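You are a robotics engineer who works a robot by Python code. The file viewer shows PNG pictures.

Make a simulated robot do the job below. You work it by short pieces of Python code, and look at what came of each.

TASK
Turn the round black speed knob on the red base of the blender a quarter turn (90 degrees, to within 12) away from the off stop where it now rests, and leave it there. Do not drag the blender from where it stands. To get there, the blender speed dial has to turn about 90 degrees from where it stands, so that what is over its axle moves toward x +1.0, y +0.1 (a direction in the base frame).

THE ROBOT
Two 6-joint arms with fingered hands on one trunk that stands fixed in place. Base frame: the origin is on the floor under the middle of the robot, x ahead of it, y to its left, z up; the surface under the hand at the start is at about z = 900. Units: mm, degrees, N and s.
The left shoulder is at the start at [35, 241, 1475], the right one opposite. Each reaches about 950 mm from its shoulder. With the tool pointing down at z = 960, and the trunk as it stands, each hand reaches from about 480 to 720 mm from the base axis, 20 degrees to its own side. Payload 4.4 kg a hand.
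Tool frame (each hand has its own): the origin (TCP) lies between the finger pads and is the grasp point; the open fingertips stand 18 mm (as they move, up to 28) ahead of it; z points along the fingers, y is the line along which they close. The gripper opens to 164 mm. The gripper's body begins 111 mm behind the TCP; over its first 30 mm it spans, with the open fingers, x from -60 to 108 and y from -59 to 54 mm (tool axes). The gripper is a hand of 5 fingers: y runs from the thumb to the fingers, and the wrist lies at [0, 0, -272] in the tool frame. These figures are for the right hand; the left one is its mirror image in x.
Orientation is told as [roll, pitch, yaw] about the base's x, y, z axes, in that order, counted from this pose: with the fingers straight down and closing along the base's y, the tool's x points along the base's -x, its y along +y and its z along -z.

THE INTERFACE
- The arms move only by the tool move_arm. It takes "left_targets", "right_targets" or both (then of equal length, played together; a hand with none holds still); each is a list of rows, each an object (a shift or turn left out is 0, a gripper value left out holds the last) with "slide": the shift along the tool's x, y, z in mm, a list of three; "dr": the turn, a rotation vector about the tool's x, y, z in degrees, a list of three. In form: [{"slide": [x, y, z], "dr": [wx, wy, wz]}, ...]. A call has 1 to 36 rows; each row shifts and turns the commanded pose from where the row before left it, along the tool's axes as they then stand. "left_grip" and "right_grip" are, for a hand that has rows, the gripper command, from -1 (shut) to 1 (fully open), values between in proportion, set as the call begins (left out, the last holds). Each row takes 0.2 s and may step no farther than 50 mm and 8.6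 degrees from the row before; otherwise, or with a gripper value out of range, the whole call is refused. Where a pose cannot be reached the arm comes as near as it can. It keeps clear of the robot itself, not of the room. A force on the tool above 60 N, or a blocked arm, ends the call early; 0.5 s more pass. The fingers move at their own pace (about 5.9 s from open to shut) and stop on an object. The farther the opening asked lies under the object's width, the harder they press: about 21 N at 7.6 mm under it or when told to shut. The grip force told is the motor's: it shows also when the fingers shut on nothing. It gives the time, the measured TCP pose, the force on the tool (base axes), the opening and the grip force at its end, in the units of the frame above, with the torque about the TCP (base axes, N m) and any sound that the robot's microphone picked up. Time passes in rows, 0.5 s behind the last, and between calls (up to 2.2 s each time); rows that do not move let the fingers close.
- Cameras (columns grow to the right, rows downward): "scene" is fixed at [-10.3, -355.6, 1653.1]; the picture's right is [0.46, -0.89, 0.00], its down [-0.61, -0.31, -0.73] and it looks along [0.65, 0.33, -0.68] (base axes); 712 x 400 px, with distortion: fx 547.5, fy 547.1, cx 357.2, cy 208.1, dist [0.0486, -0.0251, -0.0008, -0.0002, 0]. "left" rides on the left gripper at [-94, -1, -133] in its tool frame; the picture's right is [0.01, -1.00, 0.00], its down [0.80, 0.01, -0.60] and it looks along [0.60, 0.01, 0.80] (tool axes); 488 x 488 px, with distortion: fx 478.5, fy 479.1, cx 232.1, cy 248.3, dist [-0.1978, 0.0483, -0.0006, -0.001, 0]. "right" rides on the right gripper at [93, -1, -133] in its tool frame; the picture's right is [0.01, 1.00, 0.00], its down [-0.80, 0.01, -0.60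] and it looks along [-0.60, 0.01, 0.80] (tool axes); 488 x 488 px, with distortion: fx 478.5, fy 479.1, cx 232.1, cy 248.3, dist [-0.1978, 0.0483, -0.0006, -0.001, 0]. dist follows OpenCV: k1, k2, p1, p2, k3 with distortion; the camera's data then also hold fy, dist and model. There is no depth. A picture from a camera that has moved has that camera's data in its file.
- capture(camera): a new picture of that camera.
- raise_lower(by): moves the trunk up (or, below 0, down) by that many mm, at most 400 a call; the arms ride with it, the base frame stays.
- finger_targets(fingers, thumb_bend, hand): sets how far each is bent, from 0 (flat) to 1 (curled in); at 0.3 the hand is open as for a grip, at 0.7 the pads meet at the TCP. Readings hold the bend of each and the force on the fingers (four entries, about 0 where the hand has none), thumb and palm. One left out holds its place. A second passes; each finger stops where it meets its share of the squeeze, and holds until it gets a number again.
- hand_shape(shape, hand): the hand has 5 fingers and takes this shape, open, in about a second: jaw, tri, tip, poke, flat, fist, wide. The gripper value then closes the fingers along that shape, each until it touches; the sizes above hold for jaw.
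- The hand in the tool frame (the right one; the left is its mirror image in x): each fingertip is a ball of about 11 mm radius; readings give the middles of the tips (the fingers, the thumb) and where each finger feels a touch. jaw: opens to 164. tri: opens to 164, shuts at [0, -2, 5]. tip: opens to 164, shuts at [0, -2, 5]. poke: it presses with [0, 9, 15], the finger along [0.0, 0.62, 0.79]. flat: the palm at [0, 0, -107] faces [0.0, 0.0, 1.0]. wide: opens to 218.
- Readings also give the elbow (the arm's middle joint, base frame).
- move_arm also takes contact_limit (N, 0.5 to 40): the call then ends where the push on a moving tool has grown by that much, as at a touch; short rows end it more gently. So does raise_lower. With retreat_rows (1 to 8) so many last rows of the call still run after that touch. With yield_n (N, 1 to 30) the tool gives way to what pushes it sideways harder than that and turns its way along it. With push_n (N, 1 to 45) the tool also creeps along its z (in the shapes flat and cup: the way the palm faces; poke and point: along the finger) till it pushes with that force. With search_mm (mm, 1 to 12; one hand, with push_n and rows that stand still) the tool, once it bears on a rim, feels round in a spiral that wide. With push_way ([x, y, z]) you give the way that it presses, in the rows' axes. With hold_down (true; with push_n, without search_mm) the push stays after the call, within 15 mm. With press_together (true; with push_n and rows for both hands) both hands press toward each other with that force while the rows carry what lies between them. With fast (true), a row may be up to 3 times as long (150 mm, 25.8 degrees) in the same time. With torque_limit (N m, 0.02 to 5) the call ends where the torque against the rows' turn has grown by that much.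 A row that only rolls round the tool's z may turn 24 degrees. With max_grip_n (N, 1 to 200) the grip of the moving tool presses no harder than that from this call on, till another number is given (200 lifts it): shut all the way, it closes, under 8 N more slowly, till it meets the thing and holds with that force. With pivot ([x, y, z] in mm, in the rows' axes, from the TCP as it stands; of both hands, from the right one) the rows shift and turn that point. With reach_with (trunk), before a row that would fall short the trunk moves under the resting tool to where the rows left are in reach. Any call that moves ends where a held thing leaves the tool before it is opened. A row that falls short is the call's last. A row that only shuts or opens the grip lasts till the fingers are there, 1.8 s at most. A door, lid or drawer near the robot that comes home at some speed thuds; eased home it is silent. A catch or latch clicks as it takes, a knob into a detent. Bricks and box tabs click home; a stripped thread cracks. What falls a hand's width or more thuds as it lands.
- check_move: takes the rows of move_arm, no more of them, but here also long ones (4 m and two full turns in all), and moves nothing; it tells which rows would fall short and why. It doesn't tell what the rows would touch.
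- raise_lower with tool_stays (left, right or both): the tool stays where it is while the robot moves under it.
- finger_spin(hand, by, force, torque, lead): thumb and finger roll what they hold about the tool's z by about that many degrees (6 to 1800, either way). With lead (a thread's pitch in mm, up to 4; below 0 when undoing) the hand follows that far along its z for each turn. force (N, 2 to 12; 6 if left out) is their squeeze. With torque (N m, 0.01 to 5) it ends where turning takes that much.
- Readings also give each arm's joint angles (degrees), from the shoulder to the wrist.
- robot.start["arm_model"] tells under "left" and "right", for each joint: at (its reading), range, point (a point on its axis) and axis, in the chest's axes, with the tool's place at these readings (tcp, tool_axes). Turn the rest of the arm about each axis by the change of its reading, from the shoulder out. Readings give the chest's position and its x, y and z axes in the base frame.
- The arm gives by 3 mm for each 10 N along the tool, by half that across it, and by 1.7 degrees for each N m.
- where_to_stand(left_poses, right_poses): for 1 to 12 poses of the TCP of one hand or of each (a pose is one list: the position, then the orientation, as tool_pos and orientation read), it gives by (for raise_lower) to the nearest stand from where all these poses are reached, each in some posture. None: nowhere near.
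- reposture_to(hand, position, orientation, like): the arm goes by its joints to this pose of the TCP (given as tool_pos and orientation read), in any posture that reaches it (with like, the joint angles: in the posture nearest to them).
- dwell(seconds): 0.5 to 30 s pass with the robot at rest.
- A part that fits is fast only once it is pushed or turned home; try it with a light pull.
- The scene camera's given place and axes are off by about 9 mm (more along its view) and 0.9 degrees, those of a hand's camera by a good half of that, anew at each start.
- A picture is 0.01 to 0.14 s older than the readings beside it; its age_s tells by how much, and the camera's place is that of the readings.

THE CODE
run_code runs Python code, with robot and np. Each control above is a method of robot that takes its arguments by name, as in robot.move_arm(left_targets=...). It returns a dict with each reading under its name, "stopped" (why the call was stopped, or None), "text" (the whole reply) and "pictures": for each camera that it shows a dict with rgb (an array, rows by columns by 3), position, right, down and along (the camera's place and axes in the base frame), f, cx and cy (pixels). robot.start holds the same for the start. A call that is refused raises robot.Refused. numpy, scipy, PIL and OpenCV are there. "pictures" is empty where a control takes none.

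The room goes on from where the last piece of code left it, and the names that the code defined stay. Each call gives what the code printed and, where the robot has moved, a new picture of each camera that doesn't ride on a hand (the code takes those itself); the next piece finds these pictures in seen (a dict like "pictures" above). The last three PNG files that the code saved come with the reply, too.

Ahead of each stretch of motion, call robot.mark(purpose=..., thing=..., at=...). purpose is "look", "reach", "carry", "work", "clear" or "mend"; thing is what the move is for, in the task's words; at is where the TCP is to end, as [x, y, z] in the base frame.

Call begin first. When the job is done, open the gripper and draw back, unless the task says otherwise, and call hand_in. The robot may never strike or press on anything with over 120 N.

Request:
begin()

```text
The code runs in /workdir/runs/start0.
clock: 0.0
left_tool_pos: [613.8, 459.9, 1083.6]
left_orientation: [0.0, 0.1, -0.1]
left_wrist_force: [0.8, 0.1, -0.8]
left_moment: [-0.02, -0.02, 0.01]
left_gripper_width: 164.0
left_grip_force: 0.0
left_shape: jaw
left_bend: [0.3, 0.3]
left_finger forces: [0.1, 0.0, 0.0, 0.1, 0.0, 0.0]
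left_fingertips: [[-43.8, 93.1, 6.3], [-13.6, 92.7, 5.6], [13.6, 93.2, 6.0], [43.0, 92.8, 6.0], [0.1, -96.5, 2.8]]
left_joint angles: [43.6, 35.9, 0.0, 58.8, 31.4, -105.7, 84.6]
left_elbow: [290.4, 413.2, 1296.2]
right_tool_pos: [449.0, -425.3, 1086.1]
right_orientation: [0.0, 0.1, 0.2]
right_wrist_force: [0.3, -0.4, -0.4]
right_moment: [-0.02, 0.03, 0.0]
right_gripper_width: 164.0
right_grip_force: 0.0
right_shape: jaw
right_bend: [0.3, 0.3]
right_finger forces: [0.0, 0.0, 0.0, 0.1, 0.0, 0.0]
right_fingertips: [[43.2, 93.0, 7.1], [13.9, 92.9, 7.0], [-14.1, 92.9, 7.2], [-43.4, 92.9, 7.0], [-0.1, -95.9, 3.3]]
right_joint angles: [16.4, 45.3, 0.0, 104.1, 49.9, -114.9, -73.9]
right_elbow: [141.0, -487.4, 1243.8]
trunk travel left (down, up): [-721.0, 21.0]
chest position: [9.5, 0.1, 1467.3]
chest axes: [[1.0, -0.0002, -0.0062], [0.0002, 1.0, 0.0], [0.0062, 0.0, 1.0]]
at 0 s; pictures: scene
```

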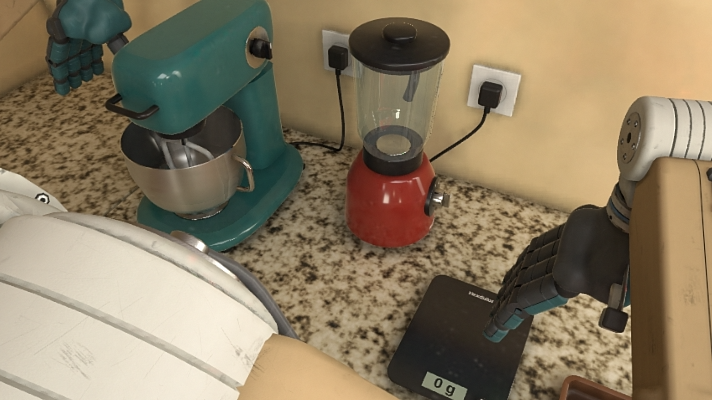

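```python
from PIL import Image
import cv2, json
print(robot.start.keys())
print(robot.start["arm_model"])
P={}
for c in ["scene","left","right"]:
    r=robot.capture(camera=c)
    P[c]=r["pictures"][c]
    print(c,{k:v for k,v in P[c].items() if k!="rgb"})
im=Image.fromarray(P["scene"]["rgb"])
im.crop((320,120,500,270)).resize((1080,900),Image.LANCZOS).save("a.png")
Image.fromarray(P["left"]["rgb"]).save("l.png")
Image.fromarray(P["right"]["rgb"]).resize((976,976),Image.LANCZOS).save("r.png")
```

```text
dict_keys(['stopped', 'text', 'clock', 'left_tool_pos', 'left_orientation', 'left_wrist_force', 'left_moment', 'left_gripper_width', 'left_grip_force', 'left_shape', 'left_bend', 'left_finger forces', 'left_fingertips', 'left_joint angles', 'left_elbow', 'right_tool_pos', 'right_orientation', 'right_wrist_force', 'right_moment', 'right_gripper_width', 'right_grip_force', 'right_shape', 'right_bend', 'right_finger forces', 'right_fingertips', 'right_joint angles', 'right_elbow', 'trunk travel left (down, up)', 'chest position', 'chest axes', 'pictures', 'arm_model'])
{'left': {'at': [43.62, 35.92, 0.0, 58.84, 31.44, -105.69, 84.55], 'range': [[-66.0, 170.0], [-23.0, 147.0], [0.0, 0.0], [2.0, 144.0], [-164.0, 164.0], [-115.0, 115.0], [-172.0, 172.0]], 'point': [[10.7, 170.5, 1.1], [25.3, 240.7, 6.8], [95.0, 294.7, -52.1], [279.8, 414.5, -169.3], [385.5, 440.5, -165.2], [597.6, 460.3, -103.0], [598.2, 460.4, -158.0]], 'axis': [[0.0019, -0.9554, -0.2955], [0.7197, -0.2039, 0.6637], [0.0, 0.0, 0.0], [0.2247, -0.8361, -0.5005], [-0.9558, -0.0891, -0.2803], [0.0928, -0.9957, 0.0001], [-0.0103, -0.0008, 0.9999]], 'slides': [False, False, False, False, False, False, False], 'tcp': [600.4, 460.6, -375.0], 'tool_axes': [[-0.9999, 0.0021, -0.0103], [0.0021, 1.0, 0.0008], [0.0103,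 0.0008, -0.9999]]}, 'right': {'at': [16.37, 45.33, 0.0, 104.14, 49.88, -114.93, -73.93], 'range': [[-66.0, 170.0], [-23.0, 147.0], [0.0, 0.0], [2.0, 144.0], [-164.0, 164.0], [-115.0, 115.0], [-172.0, 172.0]], 'point': [[10.7, -170.4, 1.2], [16.7, -242.1, 2.0], [43.5, -316.4, -68.8], [135.6, -487.3, -225.4], [240.9, -481.3, -198.4], [433.4, -425.4, -103.0], [433.9, -425.4, -158.0]], 'axis': [[-0.0019, -0.9553, 0.2956], [-0.9577, -0.0833, -0.2753], [0.0, 0.0, 0.0], [-0.1373, -0.7086, 0.6921], [0.867, 0.2519, 0.4299], [0.2778, -0.9606, 0.0027], [0.0097, 0.0001, -1.0]], 'slides': [False, False, False, False, False, False, False], 'tcp': [436.0, -425.4, -374.9], 'tool_axes': [[-1.0, -0.0011, -0.0097], [-0.0011, 1.0, 0.0], [0.0097, 0.0001, -1.0]]}}
scene {'position': array([ -10.3, -355.6, 1653.1]), 'right': array([ 0.4562, -0.8899,  0.    ]), 'down': array([-0.6087, -0.3121, -0.7295]), 'along': array([ 0.6491,  0.3328, -0.684 ]), 'f': 547.5, 'cx': 357.2, 'cy': 208.1, 'fy': 547.1, 'dist': array([ 0.0486, -0.0251, -0.0008, -0.0002,  0.    ]), 'model': 'radial', 'age_s': 0.028}
left {'position': array([ 709.6,  458.6, 1215.9]), 'right': array([-0.0158, -0.9999,  0.    ]), 'down': array([-0.8   ,  0.0127,  0.5998]), 'along': array([-0.5998,  0.0095, -0.8001]), 'f': 478.5, 'cx': 232.1, 'cy': 248.3, 'fy': 479.1, 'dist': array([-0.1978,  0.0483, -0.0006, -0.001 ,  0.    ]), 'model': 'radial', 'age_s': 0.045}
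right {'position': array([ 357.4, -426.4, 1218.4]), 'right': array([-1.330e-02,  9.999e-01,  5.000e-04]), 'down': array([0.8019, 0.0103, 0.5974]), 'along': array([ 0.5974,  0.0083, -0.802 ]), 'f': 478.5, 'cx': 232.1, 'cy': 248.3, 'fy': 479.1, 'dist': array([-0.1978,  0.0483, -0.0006, -0.001 ,  0.    ]), 'model': 'radial', 'age_s': 0.044}
at 0 s; pictures: a.png, l.png, r.png
```

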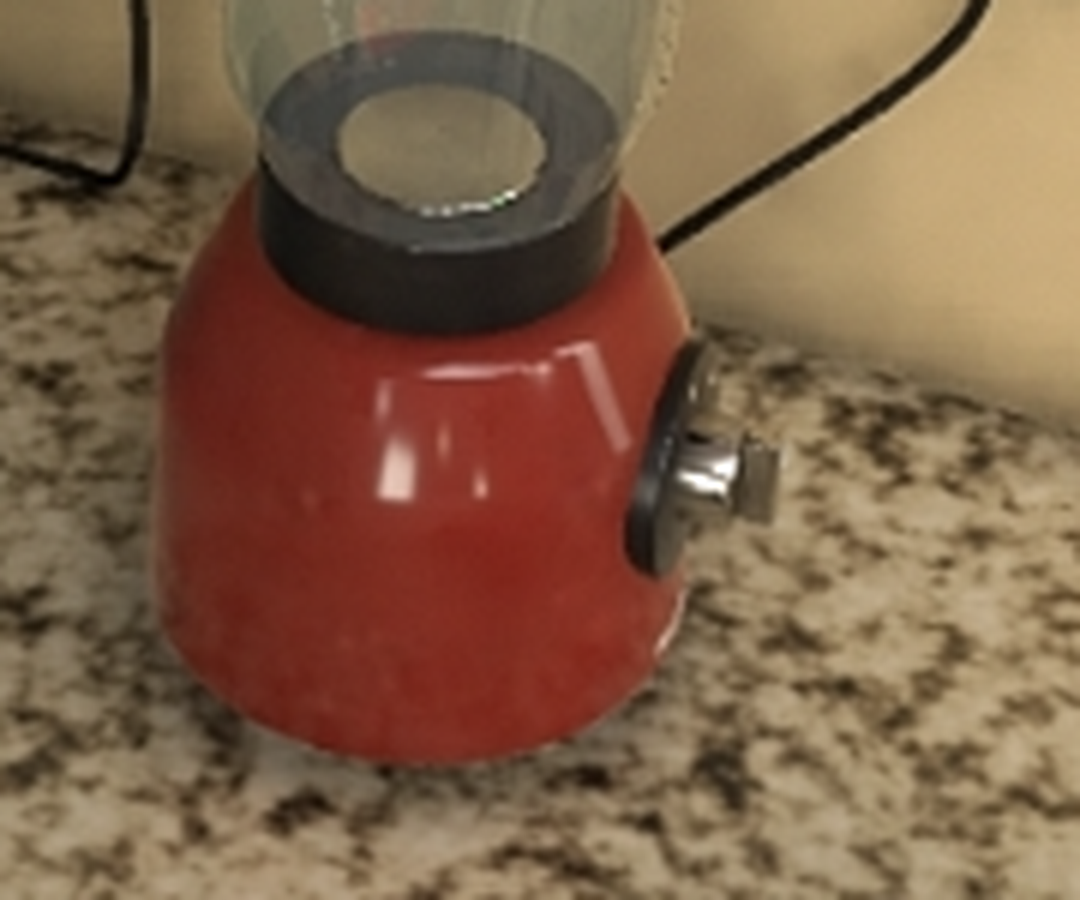

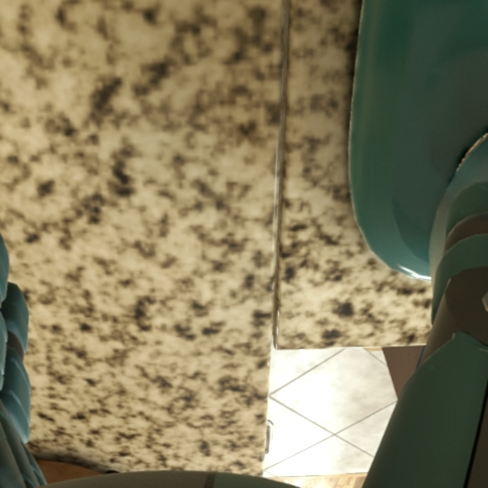

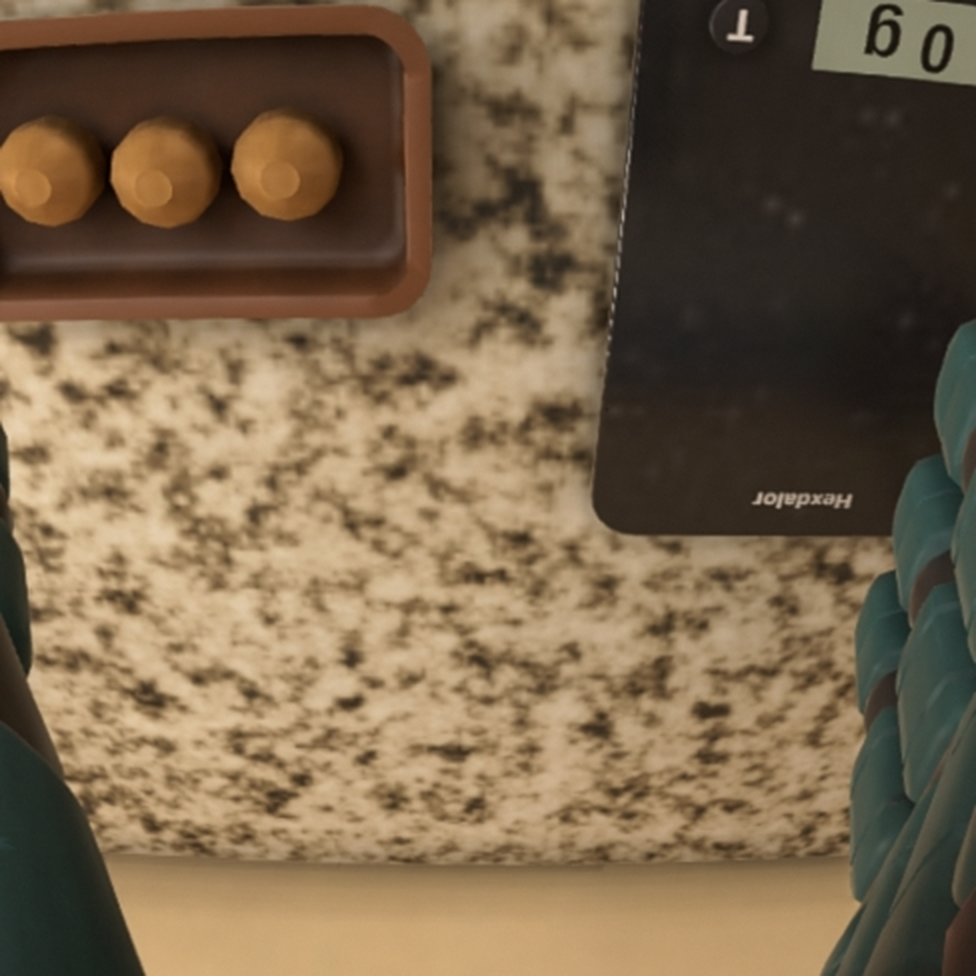

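```python
from scipy.spatial.transform import Rotation as Rot
def K(p): return np.array([[p['f'],0,p['cx']],[0,p['fy'],p['cy']],[0,0,1]])
def ray(p,u,v):
    x,y=cv2.undistortPoints(np.array([[[u,v]]],float),K(p),np.array(p['dist']))[0,0]
    d=x*p['right']+y*p['down']+p['along']; return d/np.linalg.norm(d)
def onz(p,u,v,z):
    d=ray(p,u,v); return p['position']+d*(z-p['position'][2])/d[2]
def proj(p,X):
    X=np.atleast_2d(X)-p['position']
    C=np.stack([X@p['right'],X@p['down'],X@p['along']],1)
    return cv2.projectPoints(C,np.zeros(3),np.zeros(3),K(p),np.array(p['dist']))[0][:,0]
np.set_printoptions(precision=1,suppress=True)
S=P['scene']
for nm,(u,v) in dict(front=(320+430/6,120+765/6),l=(320+165/6,120+640/6),r=(320+680/6,120+640/6),fl=(320+280/6,120+735/6),fr=(320+570/6,120+735/6),wall1=(320+720/6,120+325/6),wall2=(500,120+430/6),wall3=(320,120+115/6),wall4=(565,212),sc1=(437,275),sc2=(387,372)).items():
    print(nm,onz(S,u,v,900))
for nm,(u,v) in dict(w1=(60,427),w2=(420,428),sc=(298,265),sc2=(320,0),tray=(215,158),tray2=(215,5)).items():
    print(nm,onz(P['right'],u,v,900),onz(P['right'],u,v,920))
for z in (940,960,970,980,990,1000): print(z,onz(S,320+760/6,120+482/6,z),onz(S,320+675/6,120+465/6,z))
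ims=[robot.capture(camera='scene')['pictures']['scene']['rgb'].astype(float) for i in range(8)]
avg=np.mean(ims,0).astype(np.uint8); S0=avg
Image.fromarray(avg).crop((410,165,470,225)).resize((960,960),Image.BICUBIC).save('a.png')
Image.fromarray(avg).resize((1424,800),Image.BICUBIC).save('b.png')
```

```text
front [638.  -95.6 900. ]
l [648.9   3.5 900. ]
r [ 724.8 -144.6  900. ]
fl [628.1 -48.3 900. ]
fr [ 669.7 -129.3  900. ]
wall1 [880.6 -98.9 900. ]
wall2 [ 883.5 -229.7  900. ]
wall3 [873.2 194.4 900. ]
wall4 [ 882.2 -361.2  900. ]
sc1 [ 614.3 -194.7  900. ]
sc2 [ 400.7 -195.8  900. ]
w1 [ 874.1 -633.2  900. ] [ 841.6 -620.2  920. ]
w2 [ 873.9 -182.2  900. ] [ 841.4 -197.6  920. ]
sc [ 611.6 -366.5  900. ] [ 595.7 -370.2  920. ]
sc2 [ 400.1 -370.5  900. ] [ 397.5 -374.   920. ]
tray [ 512.4 -436.7  900. ] [ 502.7 -436.   920. ]
tray2 [ 405.2 -436.2  900. ] [ 402.2 -435.6  920. ]
940 [ 764.7 -152.4  940. ] [ 759.9 -125.1  940. ]
960 [ 743.  -158.1  960. ] [ 738.3 -131.5  960. ]
970 [ 732.1 -160.9  970. ] [ 727.5 -134.8  970. ]
980 [ 721.3 -163.8  980. ] [ 716.7 -138.   980. ]
990 [ 710.4 -166.6  990. ] [ 705.9 -141.2  990. ]
1000 [ 699.5 -169.5 1000. ] [ 695.1 -144.5 1000. ]
at 0 s; pictures: a.png, b.png
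```

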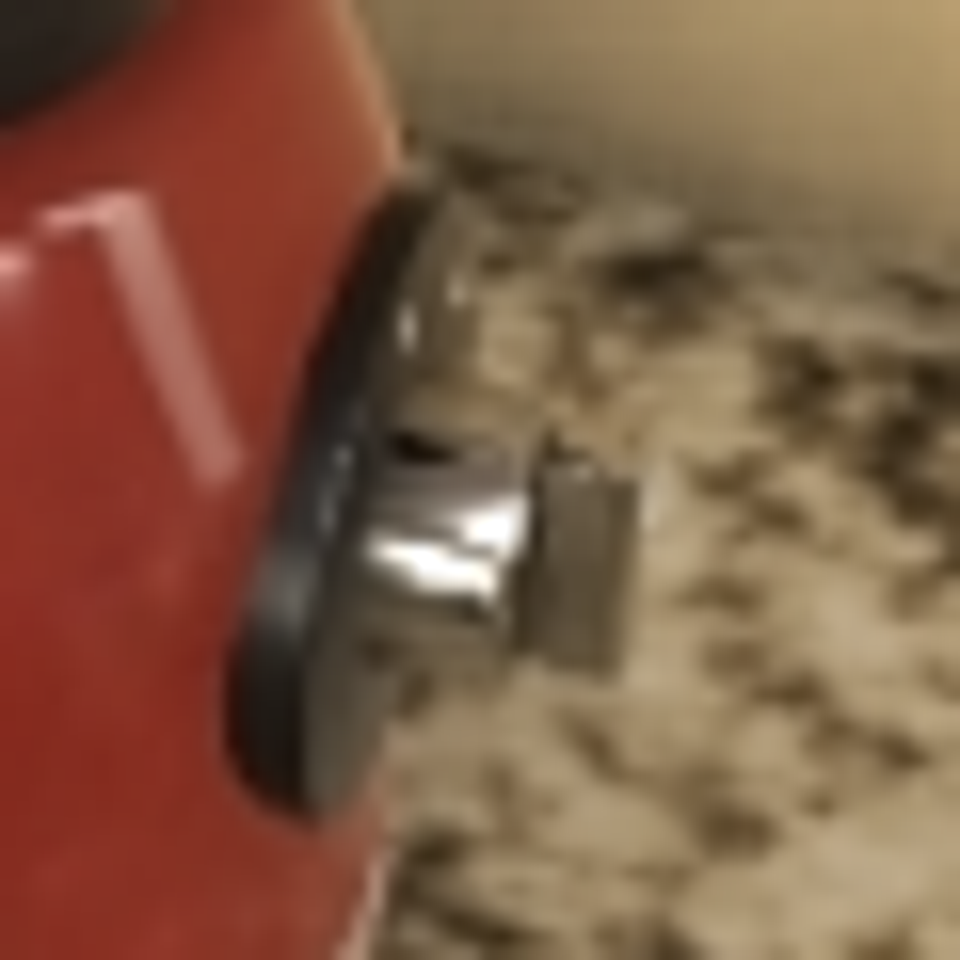

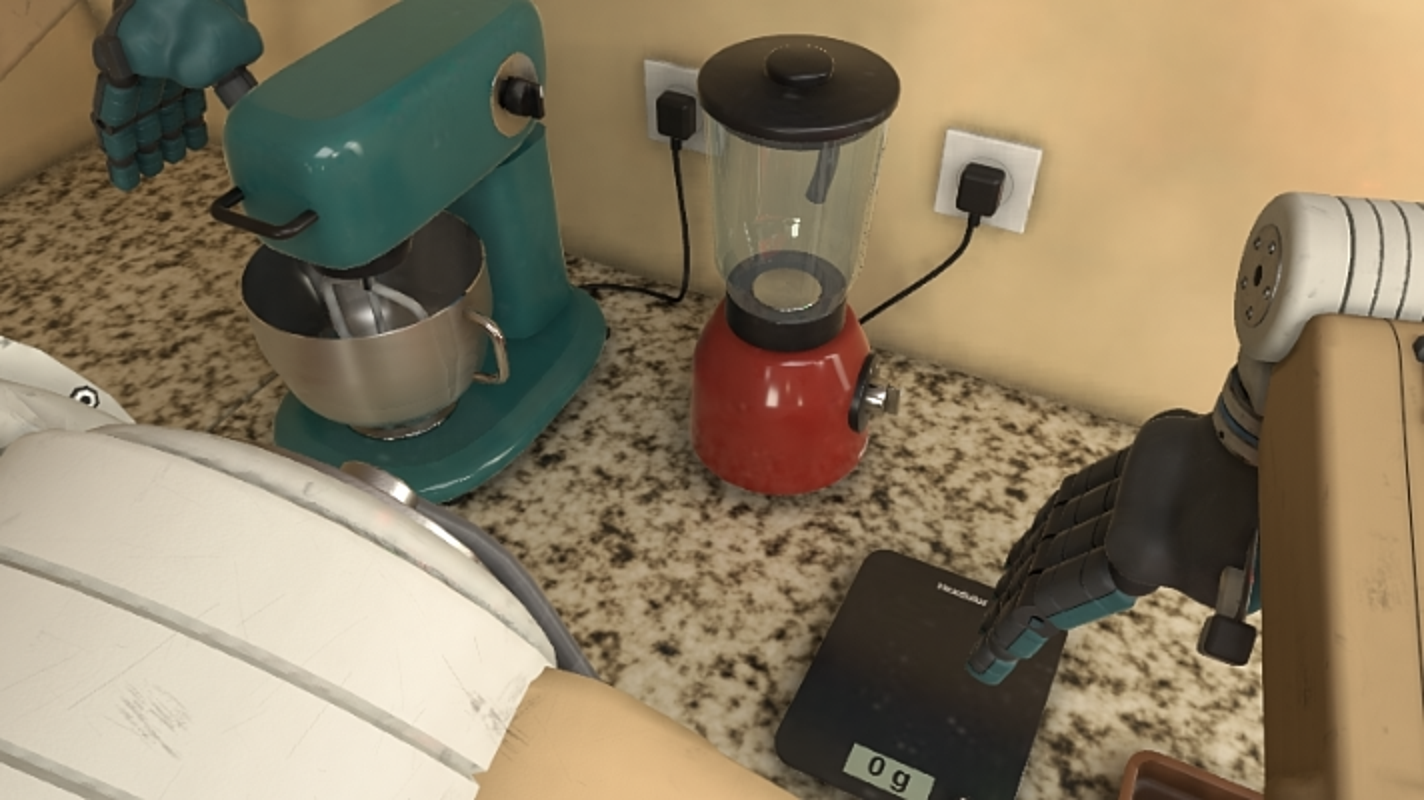

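```python
R0=np.diag([-1.,1,-1])
def o2R(o): return Rot.from_euler('xyz',o,degrees=True).as_matrix()@R0
def R2o(R): return Rot.from_matrix(R@R0.T).as_euler('xyz',degrees=True)
def rv(ax,deg): return Rot.from_rotvec(np.array(ax,float)/np.linalg.norm(ax)*np.radians(deg)).as_matrix()
a=np.array([-0.1,0.995,0]);a/=np.linalg.norm(a)
up=np.array([0,0,1.])
def grip_R(tilt,phi,flip=False,a=a):
    x=up.copy(); z=a.copy(); y=np.cross(z,x)
    R=np.stack([x,y,z],1)@rv([0,1,0],-tilt)
    if flip: R=R@rv([0,0,1],180)
    return rv(a,phi)@R
print(grip_R(30,0)*100)
kn=np.array([720,-152,980.])
for tilt in (0,15,30,45,60):
  for p0 in (-90,-70,-45):
    for flip in (False,):
        poses=[list(kn)+list(R2o(grip_R(tilt,p0+d,flip))) for d in (0,30,60,90)]
        try:
            r=robot.where_to_stand(right_poses=[[float(v) for v in p] for p in poses])
            print(tilt,p0,flip,r['text'])
        except Exception as e: print(e)
```

```text
[[ -5.   99.5  -8.7]
 [ 49.7  10.   86.2]
 [ 86.6   0.  -50. ]]
solution.py:74: UserWarning: Gimbal lock detected. Setting third angle to zero since it is not possible to uniquely determine all angles.
0 -90 False by: None
0 -70 False by: None
0 -45 False by: None
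15 -90 False by: None
15 -70 False by: None
15 -45 False by: None
30 -90 False by: None
30 -70 False by: None
30 -45 False by: None
45 -90 False by: None
45 -70 False by: None
45 -45 False by: None
60 -90 False by: None
60 -70 False by: None
60 -45 False by: None
at 0 s; pictures: scene
```

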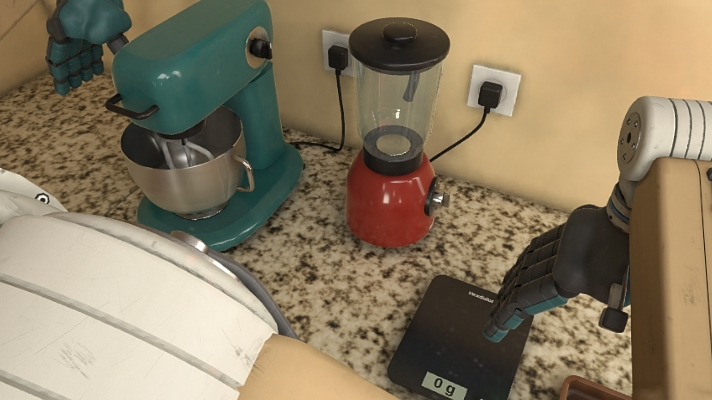

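```python
import warnings; warnings.filterwarnings('ignore')
def wts(poses,hand='right'):
    r=robot.where_to_stand(**{hand+'_poses':[[float(v) for v in list(p)+list(R2o(R))] for p,R in poses]})
    return r
print(wts([(kn,grip_R(45,-45))]))
phis=(-120,-105,-89,-75,-60,-45,-30,-15,0,15)
print('   ',phis)
for tilt in (0,10,20,30,40,50,60,70,80,90):
    print(tilt,[wts([(kn,grip_R(tilt,p))]).get('by') for p in phis])
```

```text
{'stopped': None, 'text': 'by: -400.0', 'by': -400.0, 'pictures': {}}
    (-120, -105, -89, -75, -60, -45, -30, -15, 0, 15)
0 [None, None, None, None, None, None, None, None, None, None]
10 [-700.0, -700.0, -600.0, -600.0, -600.0, None, None, None, None, None]
20 [-700.0, -700.0, -600.0, -600.0, -600.0, -600.0, None, None, None, None]
30 [-600.0, -600.0, -600.0, -600.0, -500.0, -500.0, -500.0, None, None, None]
40 [-500.0, -500.0, -400.0, -400.0, -500.0, -500.0, -400.0, None, None, None]
50 [-400.0, -400.0, -300.0, -300.0, -300.0, -400.0, -400.0, -400.0, None, None]
60 [-400.0, -300.0, -300.0, -200.0, -200.0, -300.0, -300.0, -300.0, None, None]
70 [-400.0, -300.0, -200.0, -200.0, -100.0, -200.0, -300.0, -300.0, None, None]
80 [-400.0, -300.0, -200.0, -100.0, -100.0, -100.0, -300.0, -200.0, None, None]
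90 [-400.0, -300.0, -200.0, -100.0, -100.0, -100.0, -300.0, -200.0, None, None]
at 0 s; pictures: scene
```

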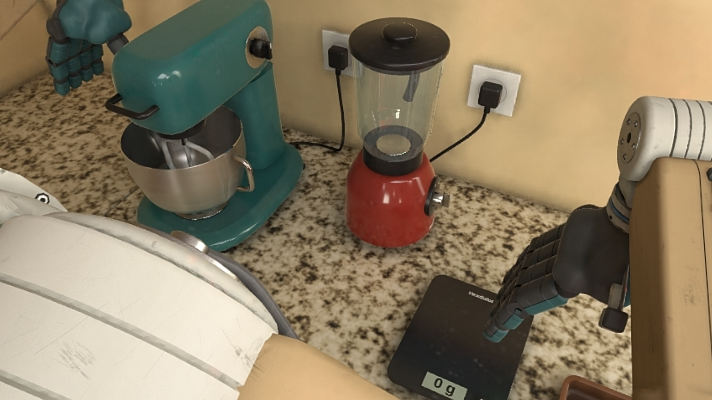

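```python
from scipy.optimize import least_squares
AM=robot.start['arm_model']
def fk(q,hand='right',chest=None):
    m=AM[hand]; R=np.eye(3); t=np.zeros(3); pts=[]
    for i in range(7):
        p=np.array(m['point'][i]); ax=np.array(m['axis'][i])
        pts.append(R@p+t)
        if np.linalg.norm(ax)<.5: continue
        Ri=rv(ax,q[i]-m['at'][i]); ti=p-Ri@p
        t=R@ti+t; R=R@Ri
    tcp=R@np.array(m['tcp'])+t; Rt=R@np.array(m['tool_axes']).T
    pts=np.array(pts)
    if chest is not None:
        c,C=chest; return C@tcp+c, C@Rt, pts@C.T+c
    return tcp,Rt,pts
def chest_of(r): return np.array(r['chest position']),np.array(r['chest axes']).T
ch0=chest_of(robot.start)
print(fk(robot.start['right_joint angles'],'right',ch0))
for e in (2,10,20,30,40,60):
    q=list(AM['right']['at']); q[3]=e; _,_,pp=fk(q); print(e,np.linalg.norm(pp[5]-pp[1]))
sh0=fk(AM['right']['at'],'right',ch0)[2][1]
def Rz(z,xh=up):
    z=z/np.linalg.norm(z); x=xh-z*(xh@z); x/=np.linalg.norm(x); return np.stack([x,np.cross(z,x),z],1)
import time
t0=time.time()
for zz in (1400,1250,1100,1000,900,800,650):
    row=[]
    for xx in range(400,800,20):
        R=Rz(np.array([0.6,0.6,-0.5])); w=np.array([xx,-340,zz])
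        b=wts([(w+272*R[:,2],R)])['by']; row.append('  N' if b is None else '%3d'%(-b/10))
    print('%4d'%zz,' '.join(row))
print(time.time()-t0)
```

```text
(array([ 443.4, -425.1, 1089.7]), array([[-1., -0.,  0.],
       [-0.,  1.,  0.],
       [-0.,  0., -1.]]), array([[  20.2, -170.3, 1468.4],
       [  26.2, -242. , 1469.2],
       [  52.6, -316.3, 1398.2],
       [ 143.8, -487.1, 1241. ],
       [ 249.3, -481.1, 1267.3],
       [ 442.4, -425.4, 1361.6],
       [ 442.6, -425.3, 1306.6]]))
2 680.9650784735364
10 682.7891166468476
20 680.3991572750748
30 672.8392106968906
40 660.1670957622308
60 619.9125849184968
1400   0   0   0   0   0   0   0   0   0   0   0   0   0   0   N   N   N   N   N   N
1250   0   0   0   0   0   0   0  10  20  20  20  20  20  20   N   N   N   N   N   N
1100   0   0  10  10  10  20  20  20  30  40  50  50  50  50  50  50   N   N   N   N
1000  10  10  20  20  20  20  30  30  40  40  50  60  60  60  60  60  60   N   N   N
 900  20  20  30  30  30  30  40  40  40  50  50  60  60  70  70  70  70  70  70   N
 800  30  30  40  40  40  40  40  50  50  50  60  60  60  70  70  70  70  70  70   N
 650  40  50  50  50  50  50  60  60  60  60  60  70  70  70  70  70  70  70  70   N
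23.135453939437866
at 0 s; pictures: scene
```

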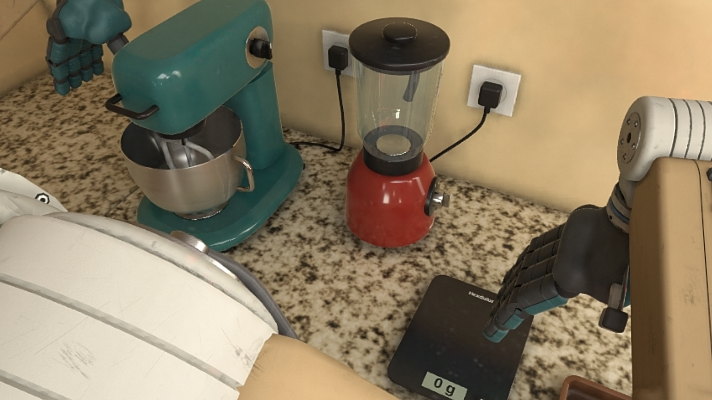

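```python
Z=6
def c2(u,v): return (320+u/6-0.5,120+v/6-0.5)
def circ(c,r,n=up,N=200):
    n=np.array(n,float);n/=np.linalg.norm(n); e1=np.cross(n,[1,0,0.01]);e1/=np.linalg.norm(e1);e2=np.cross(n,e1)
    t=np.linspace(0,2*np.pi,N); return np.array(c)+r*(np.outer(np.cos(t),e1)+np.outer(np.sin(t),e2))
def fitc(pts):
    pts=np.array(pts)[:,:2]; s=least_squares(lambda p:np.linalg.norm(pts-p[:2],axis=1)-p[2],[*pts.mean(0),50]); return s.x
bot=[(165,640),(200,680),(280,735),(350,757),(430,765),(500,757),(570,735),(630,695),(675,640)]
print('bottom',fitc([onz(S,*c2(*p),900) for p in bot]),fitc([onz(S,*c2(*p),908) for p in bot]))
col=[(260,140),(300,70),(430,30),(560,62),(618,145),(570,215),(430,250),(310,215)]
for z in (1040,1060,1070,1080,1100): print('collar',z,fitc([onz(S,*c2(*p),z) for p in col]))
lid=[(698,80),(730,47),(800,35),(870,53),(900,90),(870,122),(800,132),(730,115)]
for z in (1240,1260,1280,1300): print('lid',z,fitc([onz(S,p[0]/2-.5,p[1]/2-.5,z) for p in lid]))
L=P['left']
for nm,p in dict(edge=(330,347),corner=(275,347),edge2=(265,470),mixb=(352,200),mixb2=(400,275),mixb3=(360,10)).items(): print(nm,onz(L,*p,900))
for nm,p in dict(lw1=(0,98),lw2=(45,75)).items(): print(nm,onz(S,*p,900))
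def onx(p,u,v,x):
    d=ray(p,u,v); return p['position']+d*(x-p['position'][0])/d[0]
print('socket',onx(S,494,91,880),'plug',onx(S,489,96,845))
def ik(p,R,q0,hand='right',chest=ch0):
    m=AM[hand]; idx=[0,1,3,4,5,6]; lo=np.array(m['range'])[idx,0]; hi=np.array(m['range'])[idx,1]
    def f(x):
        q=np.zeros(7);q[idx]=x; t,Rt,_=fk(q,hand,chest)
        return np.r_[t-p,300*Rot.from_matrix(Rt@R.T).as_rotvec()]
    s=least_squares(f,np.clip(np.array(q0)[idx],lo+.01,hi-.01),bounds=(lo,hi),max_nfev=60)
    q=np.zeros(7);q[idx]=s.x; return q,np.linalg.norm(s.fun)
for by in (0,-200,-300,-400):
  ch=(ch0[0]+[0,0,by],ch0[1])
  for tilt in (40,50,60,70):
    for phi in (-80,-35,-10):
        q,e=ik(kn,grip_R(tilt,phi),[50,20,0,50,60,-60,0],chest=ch)
        pp=fk(q,'right',ch)[2]
        print(by,tilt,phi,q,round(e,1),'elb',pp[3],'wr',pp[5])
```

```text
bottom [717.7 -52.7  88.9] [710. -56.  88.]
collar 1040 [762.9 -33.7  56.6]
collar 1060 [737.6 -44.2  54.7]
collar 1070 [725.  -49.5  53.8]
collar 1080 [712.4 -54.7  52.9]
collar 1100 [687.2 -65.2  51. ]
lid 1240 [769.7 -32.4  83. ]
lid 1260 [731.9 -48.   79. ]
lid 1280 [694.1 -63.7  74.9]
lid 1300 [656.4 -79.3  70.9]
edge [348.4 366.7 900. ]
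corner [350.4 421.9 900. ]
edge2 [ 96.1 423.5 900. ]
mixb [518.2 368.3 900. ]
mixb2 [440.9 314.1 900. ]
mixb3 [659.2 378.5 900. ]
lw1 [654.7 990.4 900. ]
lw2 [785.9 985.7 900. ]
socket [ 880.  -178.  1125.4] plug [ 845.  -178.  1134.3]
0 40 -80 [  43.3   16.2    0.    10.1  117.8  -64.4 -117.5] 28.9 elb [ 299.7 -304.5 1246.6] wr [ 543.4 -363.9 1035.4]
0 40 -35 [ 53.2  18.3   0.   10.1  83.2 -66.2 -59.4] 22.1 elb [ 338.9 -301.9 1300.1] wr [ 616.6 -359.6 1135.7]
0 40 -10 [ 57.6  18.2   0.   10.1  69.7 -74.  -32.4] 55.9 elb [ 353.3 -293.6 1323.8] wr [ 643.7 -344.1 1180.1]
0 50 -80 [  42.    14.3    0.    10.1  124.5  -58.1 -122.5] 1.8 elb [ 293.6 -295.1 1237.3] wr [ 531.9 -345.6 1017.8]
0 50 -35 [ 46.1  17.    0.   28.7  71.  -62.2 -44. ] 0.0 elb [ 311.8 -304.9 1261.3] wr [ 618.6 -337.9 1150.6]
0 50 -10 [ 60.   16.7   0.   10.1  60.2 -71.  -27.7] 36.3 elb [ 360.4 -280.4 1334.5] wr [ 656.9 -318.9 1200. ]
0 60 -80 [  26.    10.9    0.    42.4  116.3  -38.9 -109.2] 0.0 elb [ 211.5 -294.2 1170.3] wr [ 502.9 -310.5 1020.9]
0 60 -35 [ 37.9  14.1   0.   49.6  52.9 -60.6 -25.5] 0.0 elb [ 274.6 -299.6 1219.2] wr [ 599.2 -300.8 1172.9]
0 60 -10 [ 62.4  14.5   0.   10.1  49.7 -68.5 -21.7] 19.7 elb [ 366.4 -263.6 1344.4] wr [ 668.2 -286.9 1218.3]
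0 70 -80 [  20.     6.6    0.    53.7  111.8  -25.1 -106.5] 0.0 elb [ 175.5 -273.3 1148.6] wr [ 478.9 -269.7 1024.4]
0 70 -35 [ 34.5  10.2   0.   60.1  35.1 -61.  -12.9] 0.0 elb [ 256.5 -280.2 1199.6] wr [ 583.5 -259.2 1189.3]
0 70 -10 [ 64.6  11.8   0.   10.1  38.  -66.6 -14.4] 7.1 elb [ 370.7 -243.4 1352.6] wr [ 676.1 -248.1 1233.4]
-200 40 -80 [ 31.6  22.8   0.   62.6 101.4 -58.4 -72.5] 0.0 elb [ 242.2 -358.2 1010.9] wr [ 569.6 -376.5 1010.4]
-200 40 -35 [ 47.7  25.    0.   52.6  77.6 -80.8 -22.7] 0.0 elb [ 316.  -349.1 1086.1] wr [ 641.1 -369.3 1123.2]
-200 40 -10 [ 71.6  23.8   0.   10.1  69.5 -90.  -21.4] 8.3 elb [ 383.4 -301.3 1216.5] wr [ 699.8 -360.2 1154.2]
-200 50 -80 [ 25.2  20.3   0.   76.   89.1 -47.2 -61. ] 0.0 elb [ 207.2 -350.5  983.2] wr [ 533.4 -346.4 1016.2]
-200 50 -35 [ 44.2  23.5   0.   65.9  65.1 -79.9 -11.3] 0.0 elb [ 302.1 -345.7 1065.4] wr [ 618.6 -337.9 1150.6]
-200 50 -10 [ 66.4  22.3   0.   27.9  60.3 -92.3  -9.5] 0.0 elb [ 374.8 -302.  1182.4] wr [ 701.5 -329.5 1185.1]
-200 60 -80 [ 20.6  16.1   0.   85.7  70.7 -39.2 -46.9] 0.0 elb [ 180.9 -329.9  961.9] wr [ 502.9 -310.5 1020.9]
-200 60 -35 [ 42.6  20.6   0.   75.2  51.2 -81.9  -2.4] 0.0 elb [ 296.2 -331.3 1051.6] wr [ 599.2 -300.8 1172.9]
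-200 60 -10 [ 63.5  20.    0.   40.6  49.7 -95.3  -0.9] 0.0 elb [ 369.1 -293.6 1160.7] wr [ 693.  -291.4 1211.9]
-200 70 -80 [ 17.5  10.1   0.   92.5  47.6 -34.8 -31.3] 0.0 elb [ 161.8 -296.2  945.7] wr [ 478.9 -269.7 1024.4]
-200 70 -35 [ 42.2  16.2   0.   81.5  36.3 -85.6   3.4] 0.0 elb [ 294.7 -306.3 1041.4] wr [ 583.5 -259.2 1189.3]
-200 70 -10 [ 63.   16.7   0.   47.2  38.1 -98.4   3.9] 0.0 elb [ 368.3 -275.6 1151.8] wr [ 685.2 -249.  1231.6]
-300 40 -80 [ 33.9  27.2   0.   75.   96.2 -58.  -55.2] 0.0 elb [ 251.7 -380.4  930.3] wr [ 569.6 -376.5 1010.4]
-300 40 -35 [ 52.4  28.6   0.   59.9  78.9 -85.9 -11.5] 0.0 elb [ 330.5 -362.2 1018.5] wr [ 641.1 -369.3 1123.2]
-300 40 -10 [ 76.6  26.5   0.   15.8  70.2 -97.3 -12.4] 0.0 elb [ 387.4 -307.4 1152.4] wr [ 710.7 -362.3 1152.1]
-300 50 -80 [ 28.7  25.    0.   86.9  80.9 -49.5 -41.8] 0.0 elb [ 225.9 -373.7  905.8] wr [ 533.4 -346.4 1016.2]
-300 50 -35 [ 50.6  27.3   0.   70.6  67.2 -86.5  -2. ] 0.0 elb [ 325.2 -357.5 1005.8] wr [ 618.6 -337.9 1150.6]
-300 50 -10 [  71.1   25.1    0.    34.7   62.2 -100.2   -0.7] 0.0 elb [ 381.6 -309.6 1116.1] wr [ 701.5 -329.5 1185.1]
-300 60 -80 [ 25.3  20.7   0.   96.   60.4 -45.5 -26.7] 0.0 elb [ 207.8 -352.9  884.4] wr [ 502.9 -310.5 1020.9]
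-300 60 -35 [ 50.2  24.5   0.   78.5  54.3 -89.7   5.3] 0.0 elb [ 325.6 -342.5  997.1] wr [ 599.2 -300.8 1172.9]
-300 60 -10 [  70.5   22.8    0.    42.9   52.1 -103.     4.8] 0.0 elb [ 382.2 -297.2 1107.5] wr [ 693.  -291.4 1211.9]
-300 70 -80 [ 23.1  14.2   0.  102.5  38.1 -45.7 -13.7] 0.0 elb [ 195.7 -316.5  866. ] wr [ 478.9 -269.7 1024.4]
-300 70 -35 [ 50.7  20.2   0.   83.9  40.3 -94.6   9.7] 0.0 elb [ 329.3 -317.1  990.5] wr [ 583.5 -259.2 1189.3]
-300 70 -10 [  71.    19.6    0.    47.8   41.  -106.3    7.8] 0.0 elb [ 384.4 -277.7 1104.4] wr [ 685.2 -249.  1231.6]
-400 40 -80 [ 39.6  32.    0.   81.3  93.3 -59.2 -41. ] 0.0 elb [ 275.5 -399.4  867.2] wr [ 569.6 -376.5 1010.4]
-400 40 -35 [ 60.4  31.9   0.   60.8  80.6 -90.6  -3.5] 0.0 elb [ 351.3 -367.1  969.8] wr [ 641.1 -369.3 1123.2]
-400 40 -10 [  87.1   29.     0.    10.1   69.4 -101.5   -8.9] 0.9 elb [ 388.7 -301.5 1122. ] wr [ 709.5 -362.1 1152.1]
-400 50 -80 [ 35.5  30.3   0.   92.6  76.6 -53.2 -26.5] 0.0 elb [ 257.8 -395.4  845.4] wr [ 533.4 -346.4 1016.2]
-400 50 -35 [ 59.7  30.7   0.   69.9  69.7 -92.2   4.6] 0.0 elb [ 351.  -361.5  962.7] wr [ 618.6 -337.9 1150.7]
-400 50 -10 [  81.8   27.5    0.    28.7   62.7 -104.9    2.1] 0.0 elb [ 389.9 -303.3 1086.6] wr [ 701.5 -329.5 1185.1]
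-400 60 -80 [ 33.1  26.4   0.  101.4  56.3 -52.5 -11.8] 0.0 elb [ 248.3 -376.8  825.2] wr [ 502.9 -310.5 1020.9]
-400 60 -35 [ 60.1  28.1   0.   76.7  57.7 -96.2  10.7] 0.0 elb [ 355.1 -346.2  958.8] wr [ 599.2 -300.8 1172.9]
-400 60 -10 [  81.7   25.2    0.    35.9   53.1 -107.8    6.5] 0.0 elb [ 392.1 -290.2 1081.5] wr [ 693.  -291.4 1211.9]
-400 70 -80 [ 32.   19.8   0.  107.9  35.7 -56.2  -1.2] 0.0 elb [ 245.  -340.7  805.9] wr [ 478.9 -269.7 1024.4]
-400 70 -35 [  61.3   24.1    0.    81.4   44.6 -101.5   14.1] 0.0 elb [ 361.5 -321.4  956.2] wr [ 583.5 -259.2 1189.3]
-400 70 -10 [  82.6   22.2    0.    40.    42.5 -110.7    8.6] 0.0 elb [ 394.6 -270.7 1081.4] wr [ 685.2 -249.  1231.6]
at 0 s; pictures: none, as the robot has not moved
```

```python
def pose_of(r,h='right'): return np.array(r[h+'_tool_pos']),o2R(r[h+'_orientation'])
def rows_from(p,R,poses):
    rows=[]
    for p2,R2 in poses:
        rows.append({'slide':[float(v) for v in R.T@(p2-p)],'dr':[float(v) for v in np.degrees(Rot.from_matrix(R.T@R2).as_rotvec())]})
        p,R=p2,R2
    return rows
p0,Rs=pose_of(robot.start)
for tilt in (45,50,55,60,70):
    Rg=grip_R(tilt,-75)
    poses=[(kn-80*Rg[:,2]+[0,0,30],Rg),(kn,Rg)]+[(kn,grip_R(tilt,ph)) for ph in (-65,-55,-45,-35,-25,-15,-5)]
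    print(tilt,robot.check_move(right_targets=rows_from(p0,Rs,poses))['text'])
```

```text
45 right hand would fall short: row 2, 6, 7, 8, 9 (row 2: the arm is stretched; short by 16.0 mm and 0.0 degrees; the last pose is in reach with the trunk moved by -300.0 mm; with reach_with the robot looks for a place from which the rows are in reach)
right fingertips at the last pose, as now bent (base frame): [[806.0, -109.0, 1015.0], [810.0, -129.0, 995.0], [814.0, -148.0, 975.0], [817.0, -169.0, 955.0], [624.0, -159.0, 971.0]]
50 right hand would fall short: row 7, 8, 9 (row 7: the arm is stretched; short by 2.0 mm and 3.0 degrees; the last pose is in reach with the trunk moved by -250.0 mm; with reach_with the robot looks for a place from which the rows are in reach)
right fingertips at the last pose, as now bent (base frame): [[806.0, -106.0, 1012.0], [810.0, -128.0, 993.0], [814.0, -150.0, 976.0], [818.0, -172.0, 957.0], [625.0, -159.0, 970.0]]
55 right hand would fall short: row 8, 9 (row 8: the arm is stretched; short by 2.0 mm and 6.0 degrees; the last pose is in reach with the trunk moved by -200.0 mm; with reach_with the robot looks for a place from which the rows are in reach)
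right fingertips at the last pose, as now bent (base frame): [[807.0, -105.0, 1009.0], [810.0, -128.0, 992.0], [814.0, -151.0, 976.0], [818.0, -174.0, 960.0], [625.0, -160.0, 970.0]]
60 right hand would fall short: row 9 (row 9: the arm is stretched; short by 1.0 mm and 12.0 degrees; the last pose is in reach with the trunk moved by -150.0 mm; with reach_with the robot looks for a place from which the rows are in reach)
right fingertips at the last pose, as now bent (base frame): [[807.0, -103.0, 1005.0], [810.0, -128.0, 991.0], [814.0, -152.0, 977.0], [818.0, -177.0, 962.0], [625.0, -160.0, 970.0]]
70 right hand would fall short: row 9 (row 9: the arm is stretched; short by 3.0 mm and 6.0 degrees; the last pose is in reach with the trunk moved by -100.0 mm; with reach_with the robot looks for a place from which the rows are in reach)
right fingertips at the last pose, as now bent (base frame): [[807.0, -101.0, 998.0], [811.0, -128.0, 988.0], [814.0, -154.0, 979.0], [817.0, -181.0, 969.0], [625.0, -161.0, 970.0]]
at 0 s; pictures: scene
```

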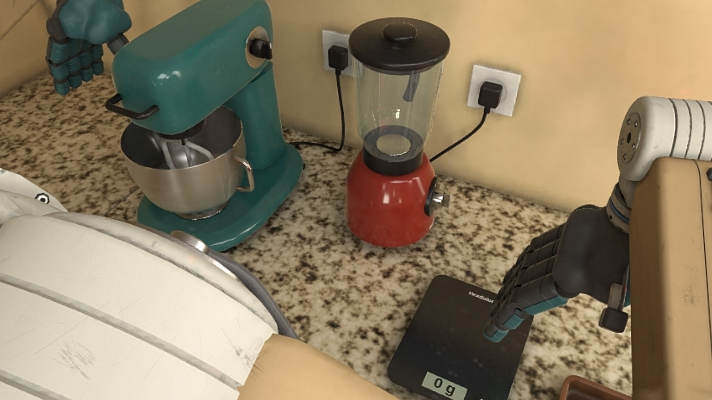

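```python
robot.mark(purpose='reach',thing='blender speed knob',at=[720,-152,980])
r=robot.hand_shape(shape='tip',hand='right')
print(r['text'])
```

```text
clock: 0.9
left_tool_pos: [613.4, 460.1, 1083.9]
left_orientation: [0.0, 0.2, -0.1]
left_wrist_force: [0.0, -0.8, -0.6]
left_moment: [0.0, 0.01, -0.01]
left_gripper_width: 164.0
left_grip_force: 0.0
left_shape: jaw
left_bend: [0.3, 0.3]
left_finger forces: [0.0, 0.0, 0.1, 0.0, 0.1, 0.1]
left_fingertips: [[-43.8, 93.1, 6.3], [-13.6, 92.7, 5.6], [13.6, 93.2, 6.0], [43.0, 92.8, 6.0], [0.1, -96.5, 2.8]]
left_joint angles: [43.6, 35.9, 0.0, 58.8, 31.4, -105.8, 84.5]
left_elbow: [286.1, 415.2, 1298.8]
right_tool_pos: [449.5, -425.4, 1085.7]
right_orientation: [0.0, 0.1, 0.2]
right_wrist_force: [-0.3, 0.1, 0.0]
right_moment: [0.02, -0.02, -0.02]
right_gripper_width: 164.0
right_grip_force: 0.0
right_shape: tip
right_bend: [0.3, 0.3]
right_finger forces: [0.1, 0.0, 0.0, 0.0, 0.0, 0.0]
right_fingertips: [[43.2, 93.0, 7.1], [13.9, 92.9, 7.0], [-14.1, 92.9, 7.2], [-43.4, 92.9, 7.0], [-0.1, -95.9, 3.3]]
right_joint angles: [16.5, 45.2, 0.0, 104.1, 49.8, -115.1, -73.9]
right_elbow: [141.2, -486.6, 1240.1]
trunk travel left (down, up): [-721.0, 21.0]
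chest position: [9.5, -0.0, 1467.3]
chest axes: [[1.0, 0.0, -0.0062], [0.0, 1.0, 0.0001], [0.0062, -0.0001, 1.0]]
at 1 s; pictures: scene
```

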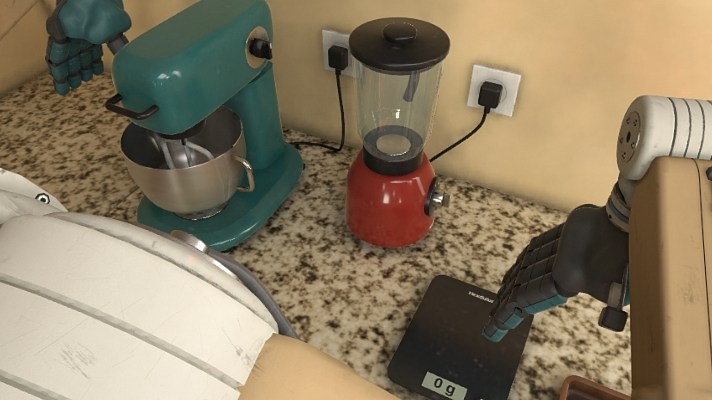

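```python
def ease(n):
    t=np.linspace(0,1,n+1)[1:]; return 0.35*t+0.65*(3*t*t-2*t**3)
def seg(p,R,p2,R2,n):
    w=Rot.from_matrix(R.T@R2).as_rotvec()
    return [(p+(p2-p)*s,R@Rot.from_rotvec(w*s).as_matrix()) for s in ease(n)]
last=r
pc,Rc=pose_of(last)
RA=grip_R(52,-72)
pA=kn-170*RA[:,2]+[0,0,30]
path=seg(pc,Rc,pA,RA,20)
q=np.array(last['right_joint angles'])
box=np.array([[x,y,z] for x in(-64,64) for y in (-111,105) for z in (-173,18)])
for p,R in path[1::2]:
    q,e=ik(p,R,q); print(p,q,round(e,1),'minz',round((box@R.T+p)[:,2].min()),'elbow',fk(q,'right',ch0)[2][3])
rows=rows_from(pc,Rc,path)
print(max(np.linalg.norm(x['dr']) for x in rows))
print(robot.check_move(right_targets=rows)['text'])
```

```text
[ 457.7 -417.1 1083.9] [  17.2   45.2    0.   100.8   52.7 -111.6  -72.5] 0.0 minz 1057 elbow [ 148.4 -486.  1242.2]
[ 470.7 -403.9 1081. ] [  16.7   46.5    0.    98.4   58.9 -105.7  -68.8] 0.0 minz 1040 elbow [ 144.5 -492.  1246.8]
[ 487.3 -387.  1077.3] [ 15.6  47.5   0.   95.6  65.8 -98.  -65.4] 0.0 minz 1020 elbow [ 137.8 -496.8 1248.9]
[ 506.4 -367.7 1073. ] [ 13.9  47.5   0.   92.7  72.8 -89.  -63. ] 0.0 minz 1000 elbow [ 128.8 -498.1 1245.9]
[ 526.6 -347.1 1068.5] [ 11.9  46.3   0.   89.8  79.3 -79.7 -61.7] 0.0 minz 982 elbow [ 118.6 -493.8 1236.9]
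[ 546.8 -326.6 1064. ] [ 10.   43.6   0.   87.   85.4 -70.8 -61.9] 0.0 minz 968 elbow [ 109.2 -483.2 1222.6]
[ 565.9 -307.3 1059.8] [  8.5  40.    0.   84.3  91.1 -62.9 -63.4] 0.0 minz 953 elbow [ 102.  -467.  1205.4]
[ 582.5 -290.4 1056.1] [  7.6  35.9   0.   81.5  96.5 -56.7 -66.2] 0.0 minz 941 elbow [  97.7 -447.7 1189. ]
[ 595.5 -277.2 1053.2] [  7.2  32.3   0.   79.1 101.4 -52.2 -69.5] 0.0 minz 934 elbow [  96.1 -429.5 1176.1]
[ 603.7 -268.9 1051.4] [  7.1  29.9   0.   77.3 104.9 -49.6 -72.1] 0.0 minz 929 elbow [  96.1 -416.7 1168.3]
6.077917772958191
every row is in reach
right fingertips at the last pose, as now bent (base frame): [[608.0, -230.0, 1148.0], [627.0, -251.0, 1143.0], [645.0, -272.0, 1138.0], [664.0, -293.0, 1132.0], [576.0, -269.0, 961.0]]
at 1 s; pictures: scene
```

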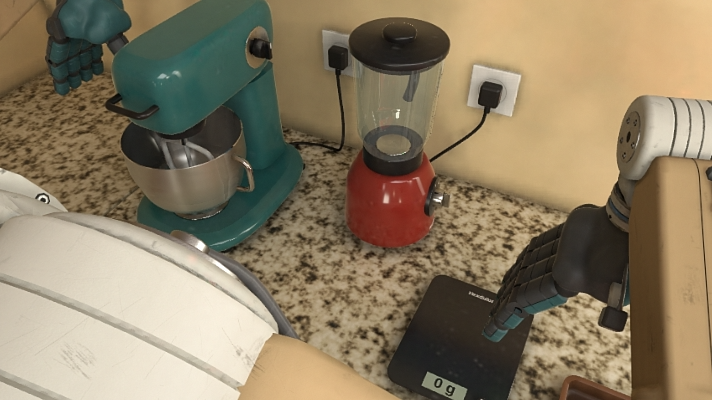

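```python
def show(r):
    print('stopped',r['stopped'])
    print('\n'.join(l for l in r['text'].split('\n') if not l.startswith('left_')))
robot.mark(purpose='reach',thing='blender speed knob',at=[float(v) for v in pA])
r=robot.move_arm(right_targets=rows,right_grip=-0.3); last=r; show(r)
cmd=(pA,RA)
print(r['pictures'].keys())
def cap(c,n=4):
    ps=[robot.capture(camera=c)['pictures'][c] for i in range(n)]
    p=dict(ps[-1]); p['rgb']=np.mean([x['rgb'].astype(float) for x in ps],0).astype(np.uint8); return p
HA=cap('right'); SA=cap('scene'); rA=r
Image.fromarray(HA['rgb']).resize((976,976),Image.BICUBIC).save('r.png')
Image.fromarray(SA['rgb']).resize((1424,800),Image.BICUBIC).save('b.png')
```

```text
stopped None
clock: 6.0
right_tool_pos: [603.0, -268.1, 1053.6]
right_orientation: [75.6, 10.8, -47.8]
right_wrist_force: [-0.1, 0.8, 0.1]
right_moment: [0.01, -0.02, -0.03]
right_gripper_width: 57.2
right_grip_force: 0.0
right_shape: tip
right_bend: [0.56, 0.56]
right_finger forces: [0.0, 0.0, 0.1, 0.1, 0.1, 0.1]
right_fingertips: [[43.7, 39.4, 5.4], [14.6, 40.2, 6.3], [-14.1, 40.8, 6.1], [-42.6, 39.5, 6.4], [0.0, -42.6, 3.6]]
right_joint angles: [5.6, 30.5, 0.0, 80.1, 104.6, -48.9, -71.0]
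right_elbow: [85.0, -419.5, 1171.2]
right joints allow a turn about the tool's z of: [240.0, -100.0]
trunk travel left (down, up): [-721.0, 21.0]
chest position: [8.5, -0.1, 1467.4]
chest axes: [[1.0, 0.0, -0.0061], [0.0, 1.0, -0.0003], [0.0061, 0.0003, 1.0]]
dict_keys([])
at 6 s; pictures: scene, r.png, b.png
```

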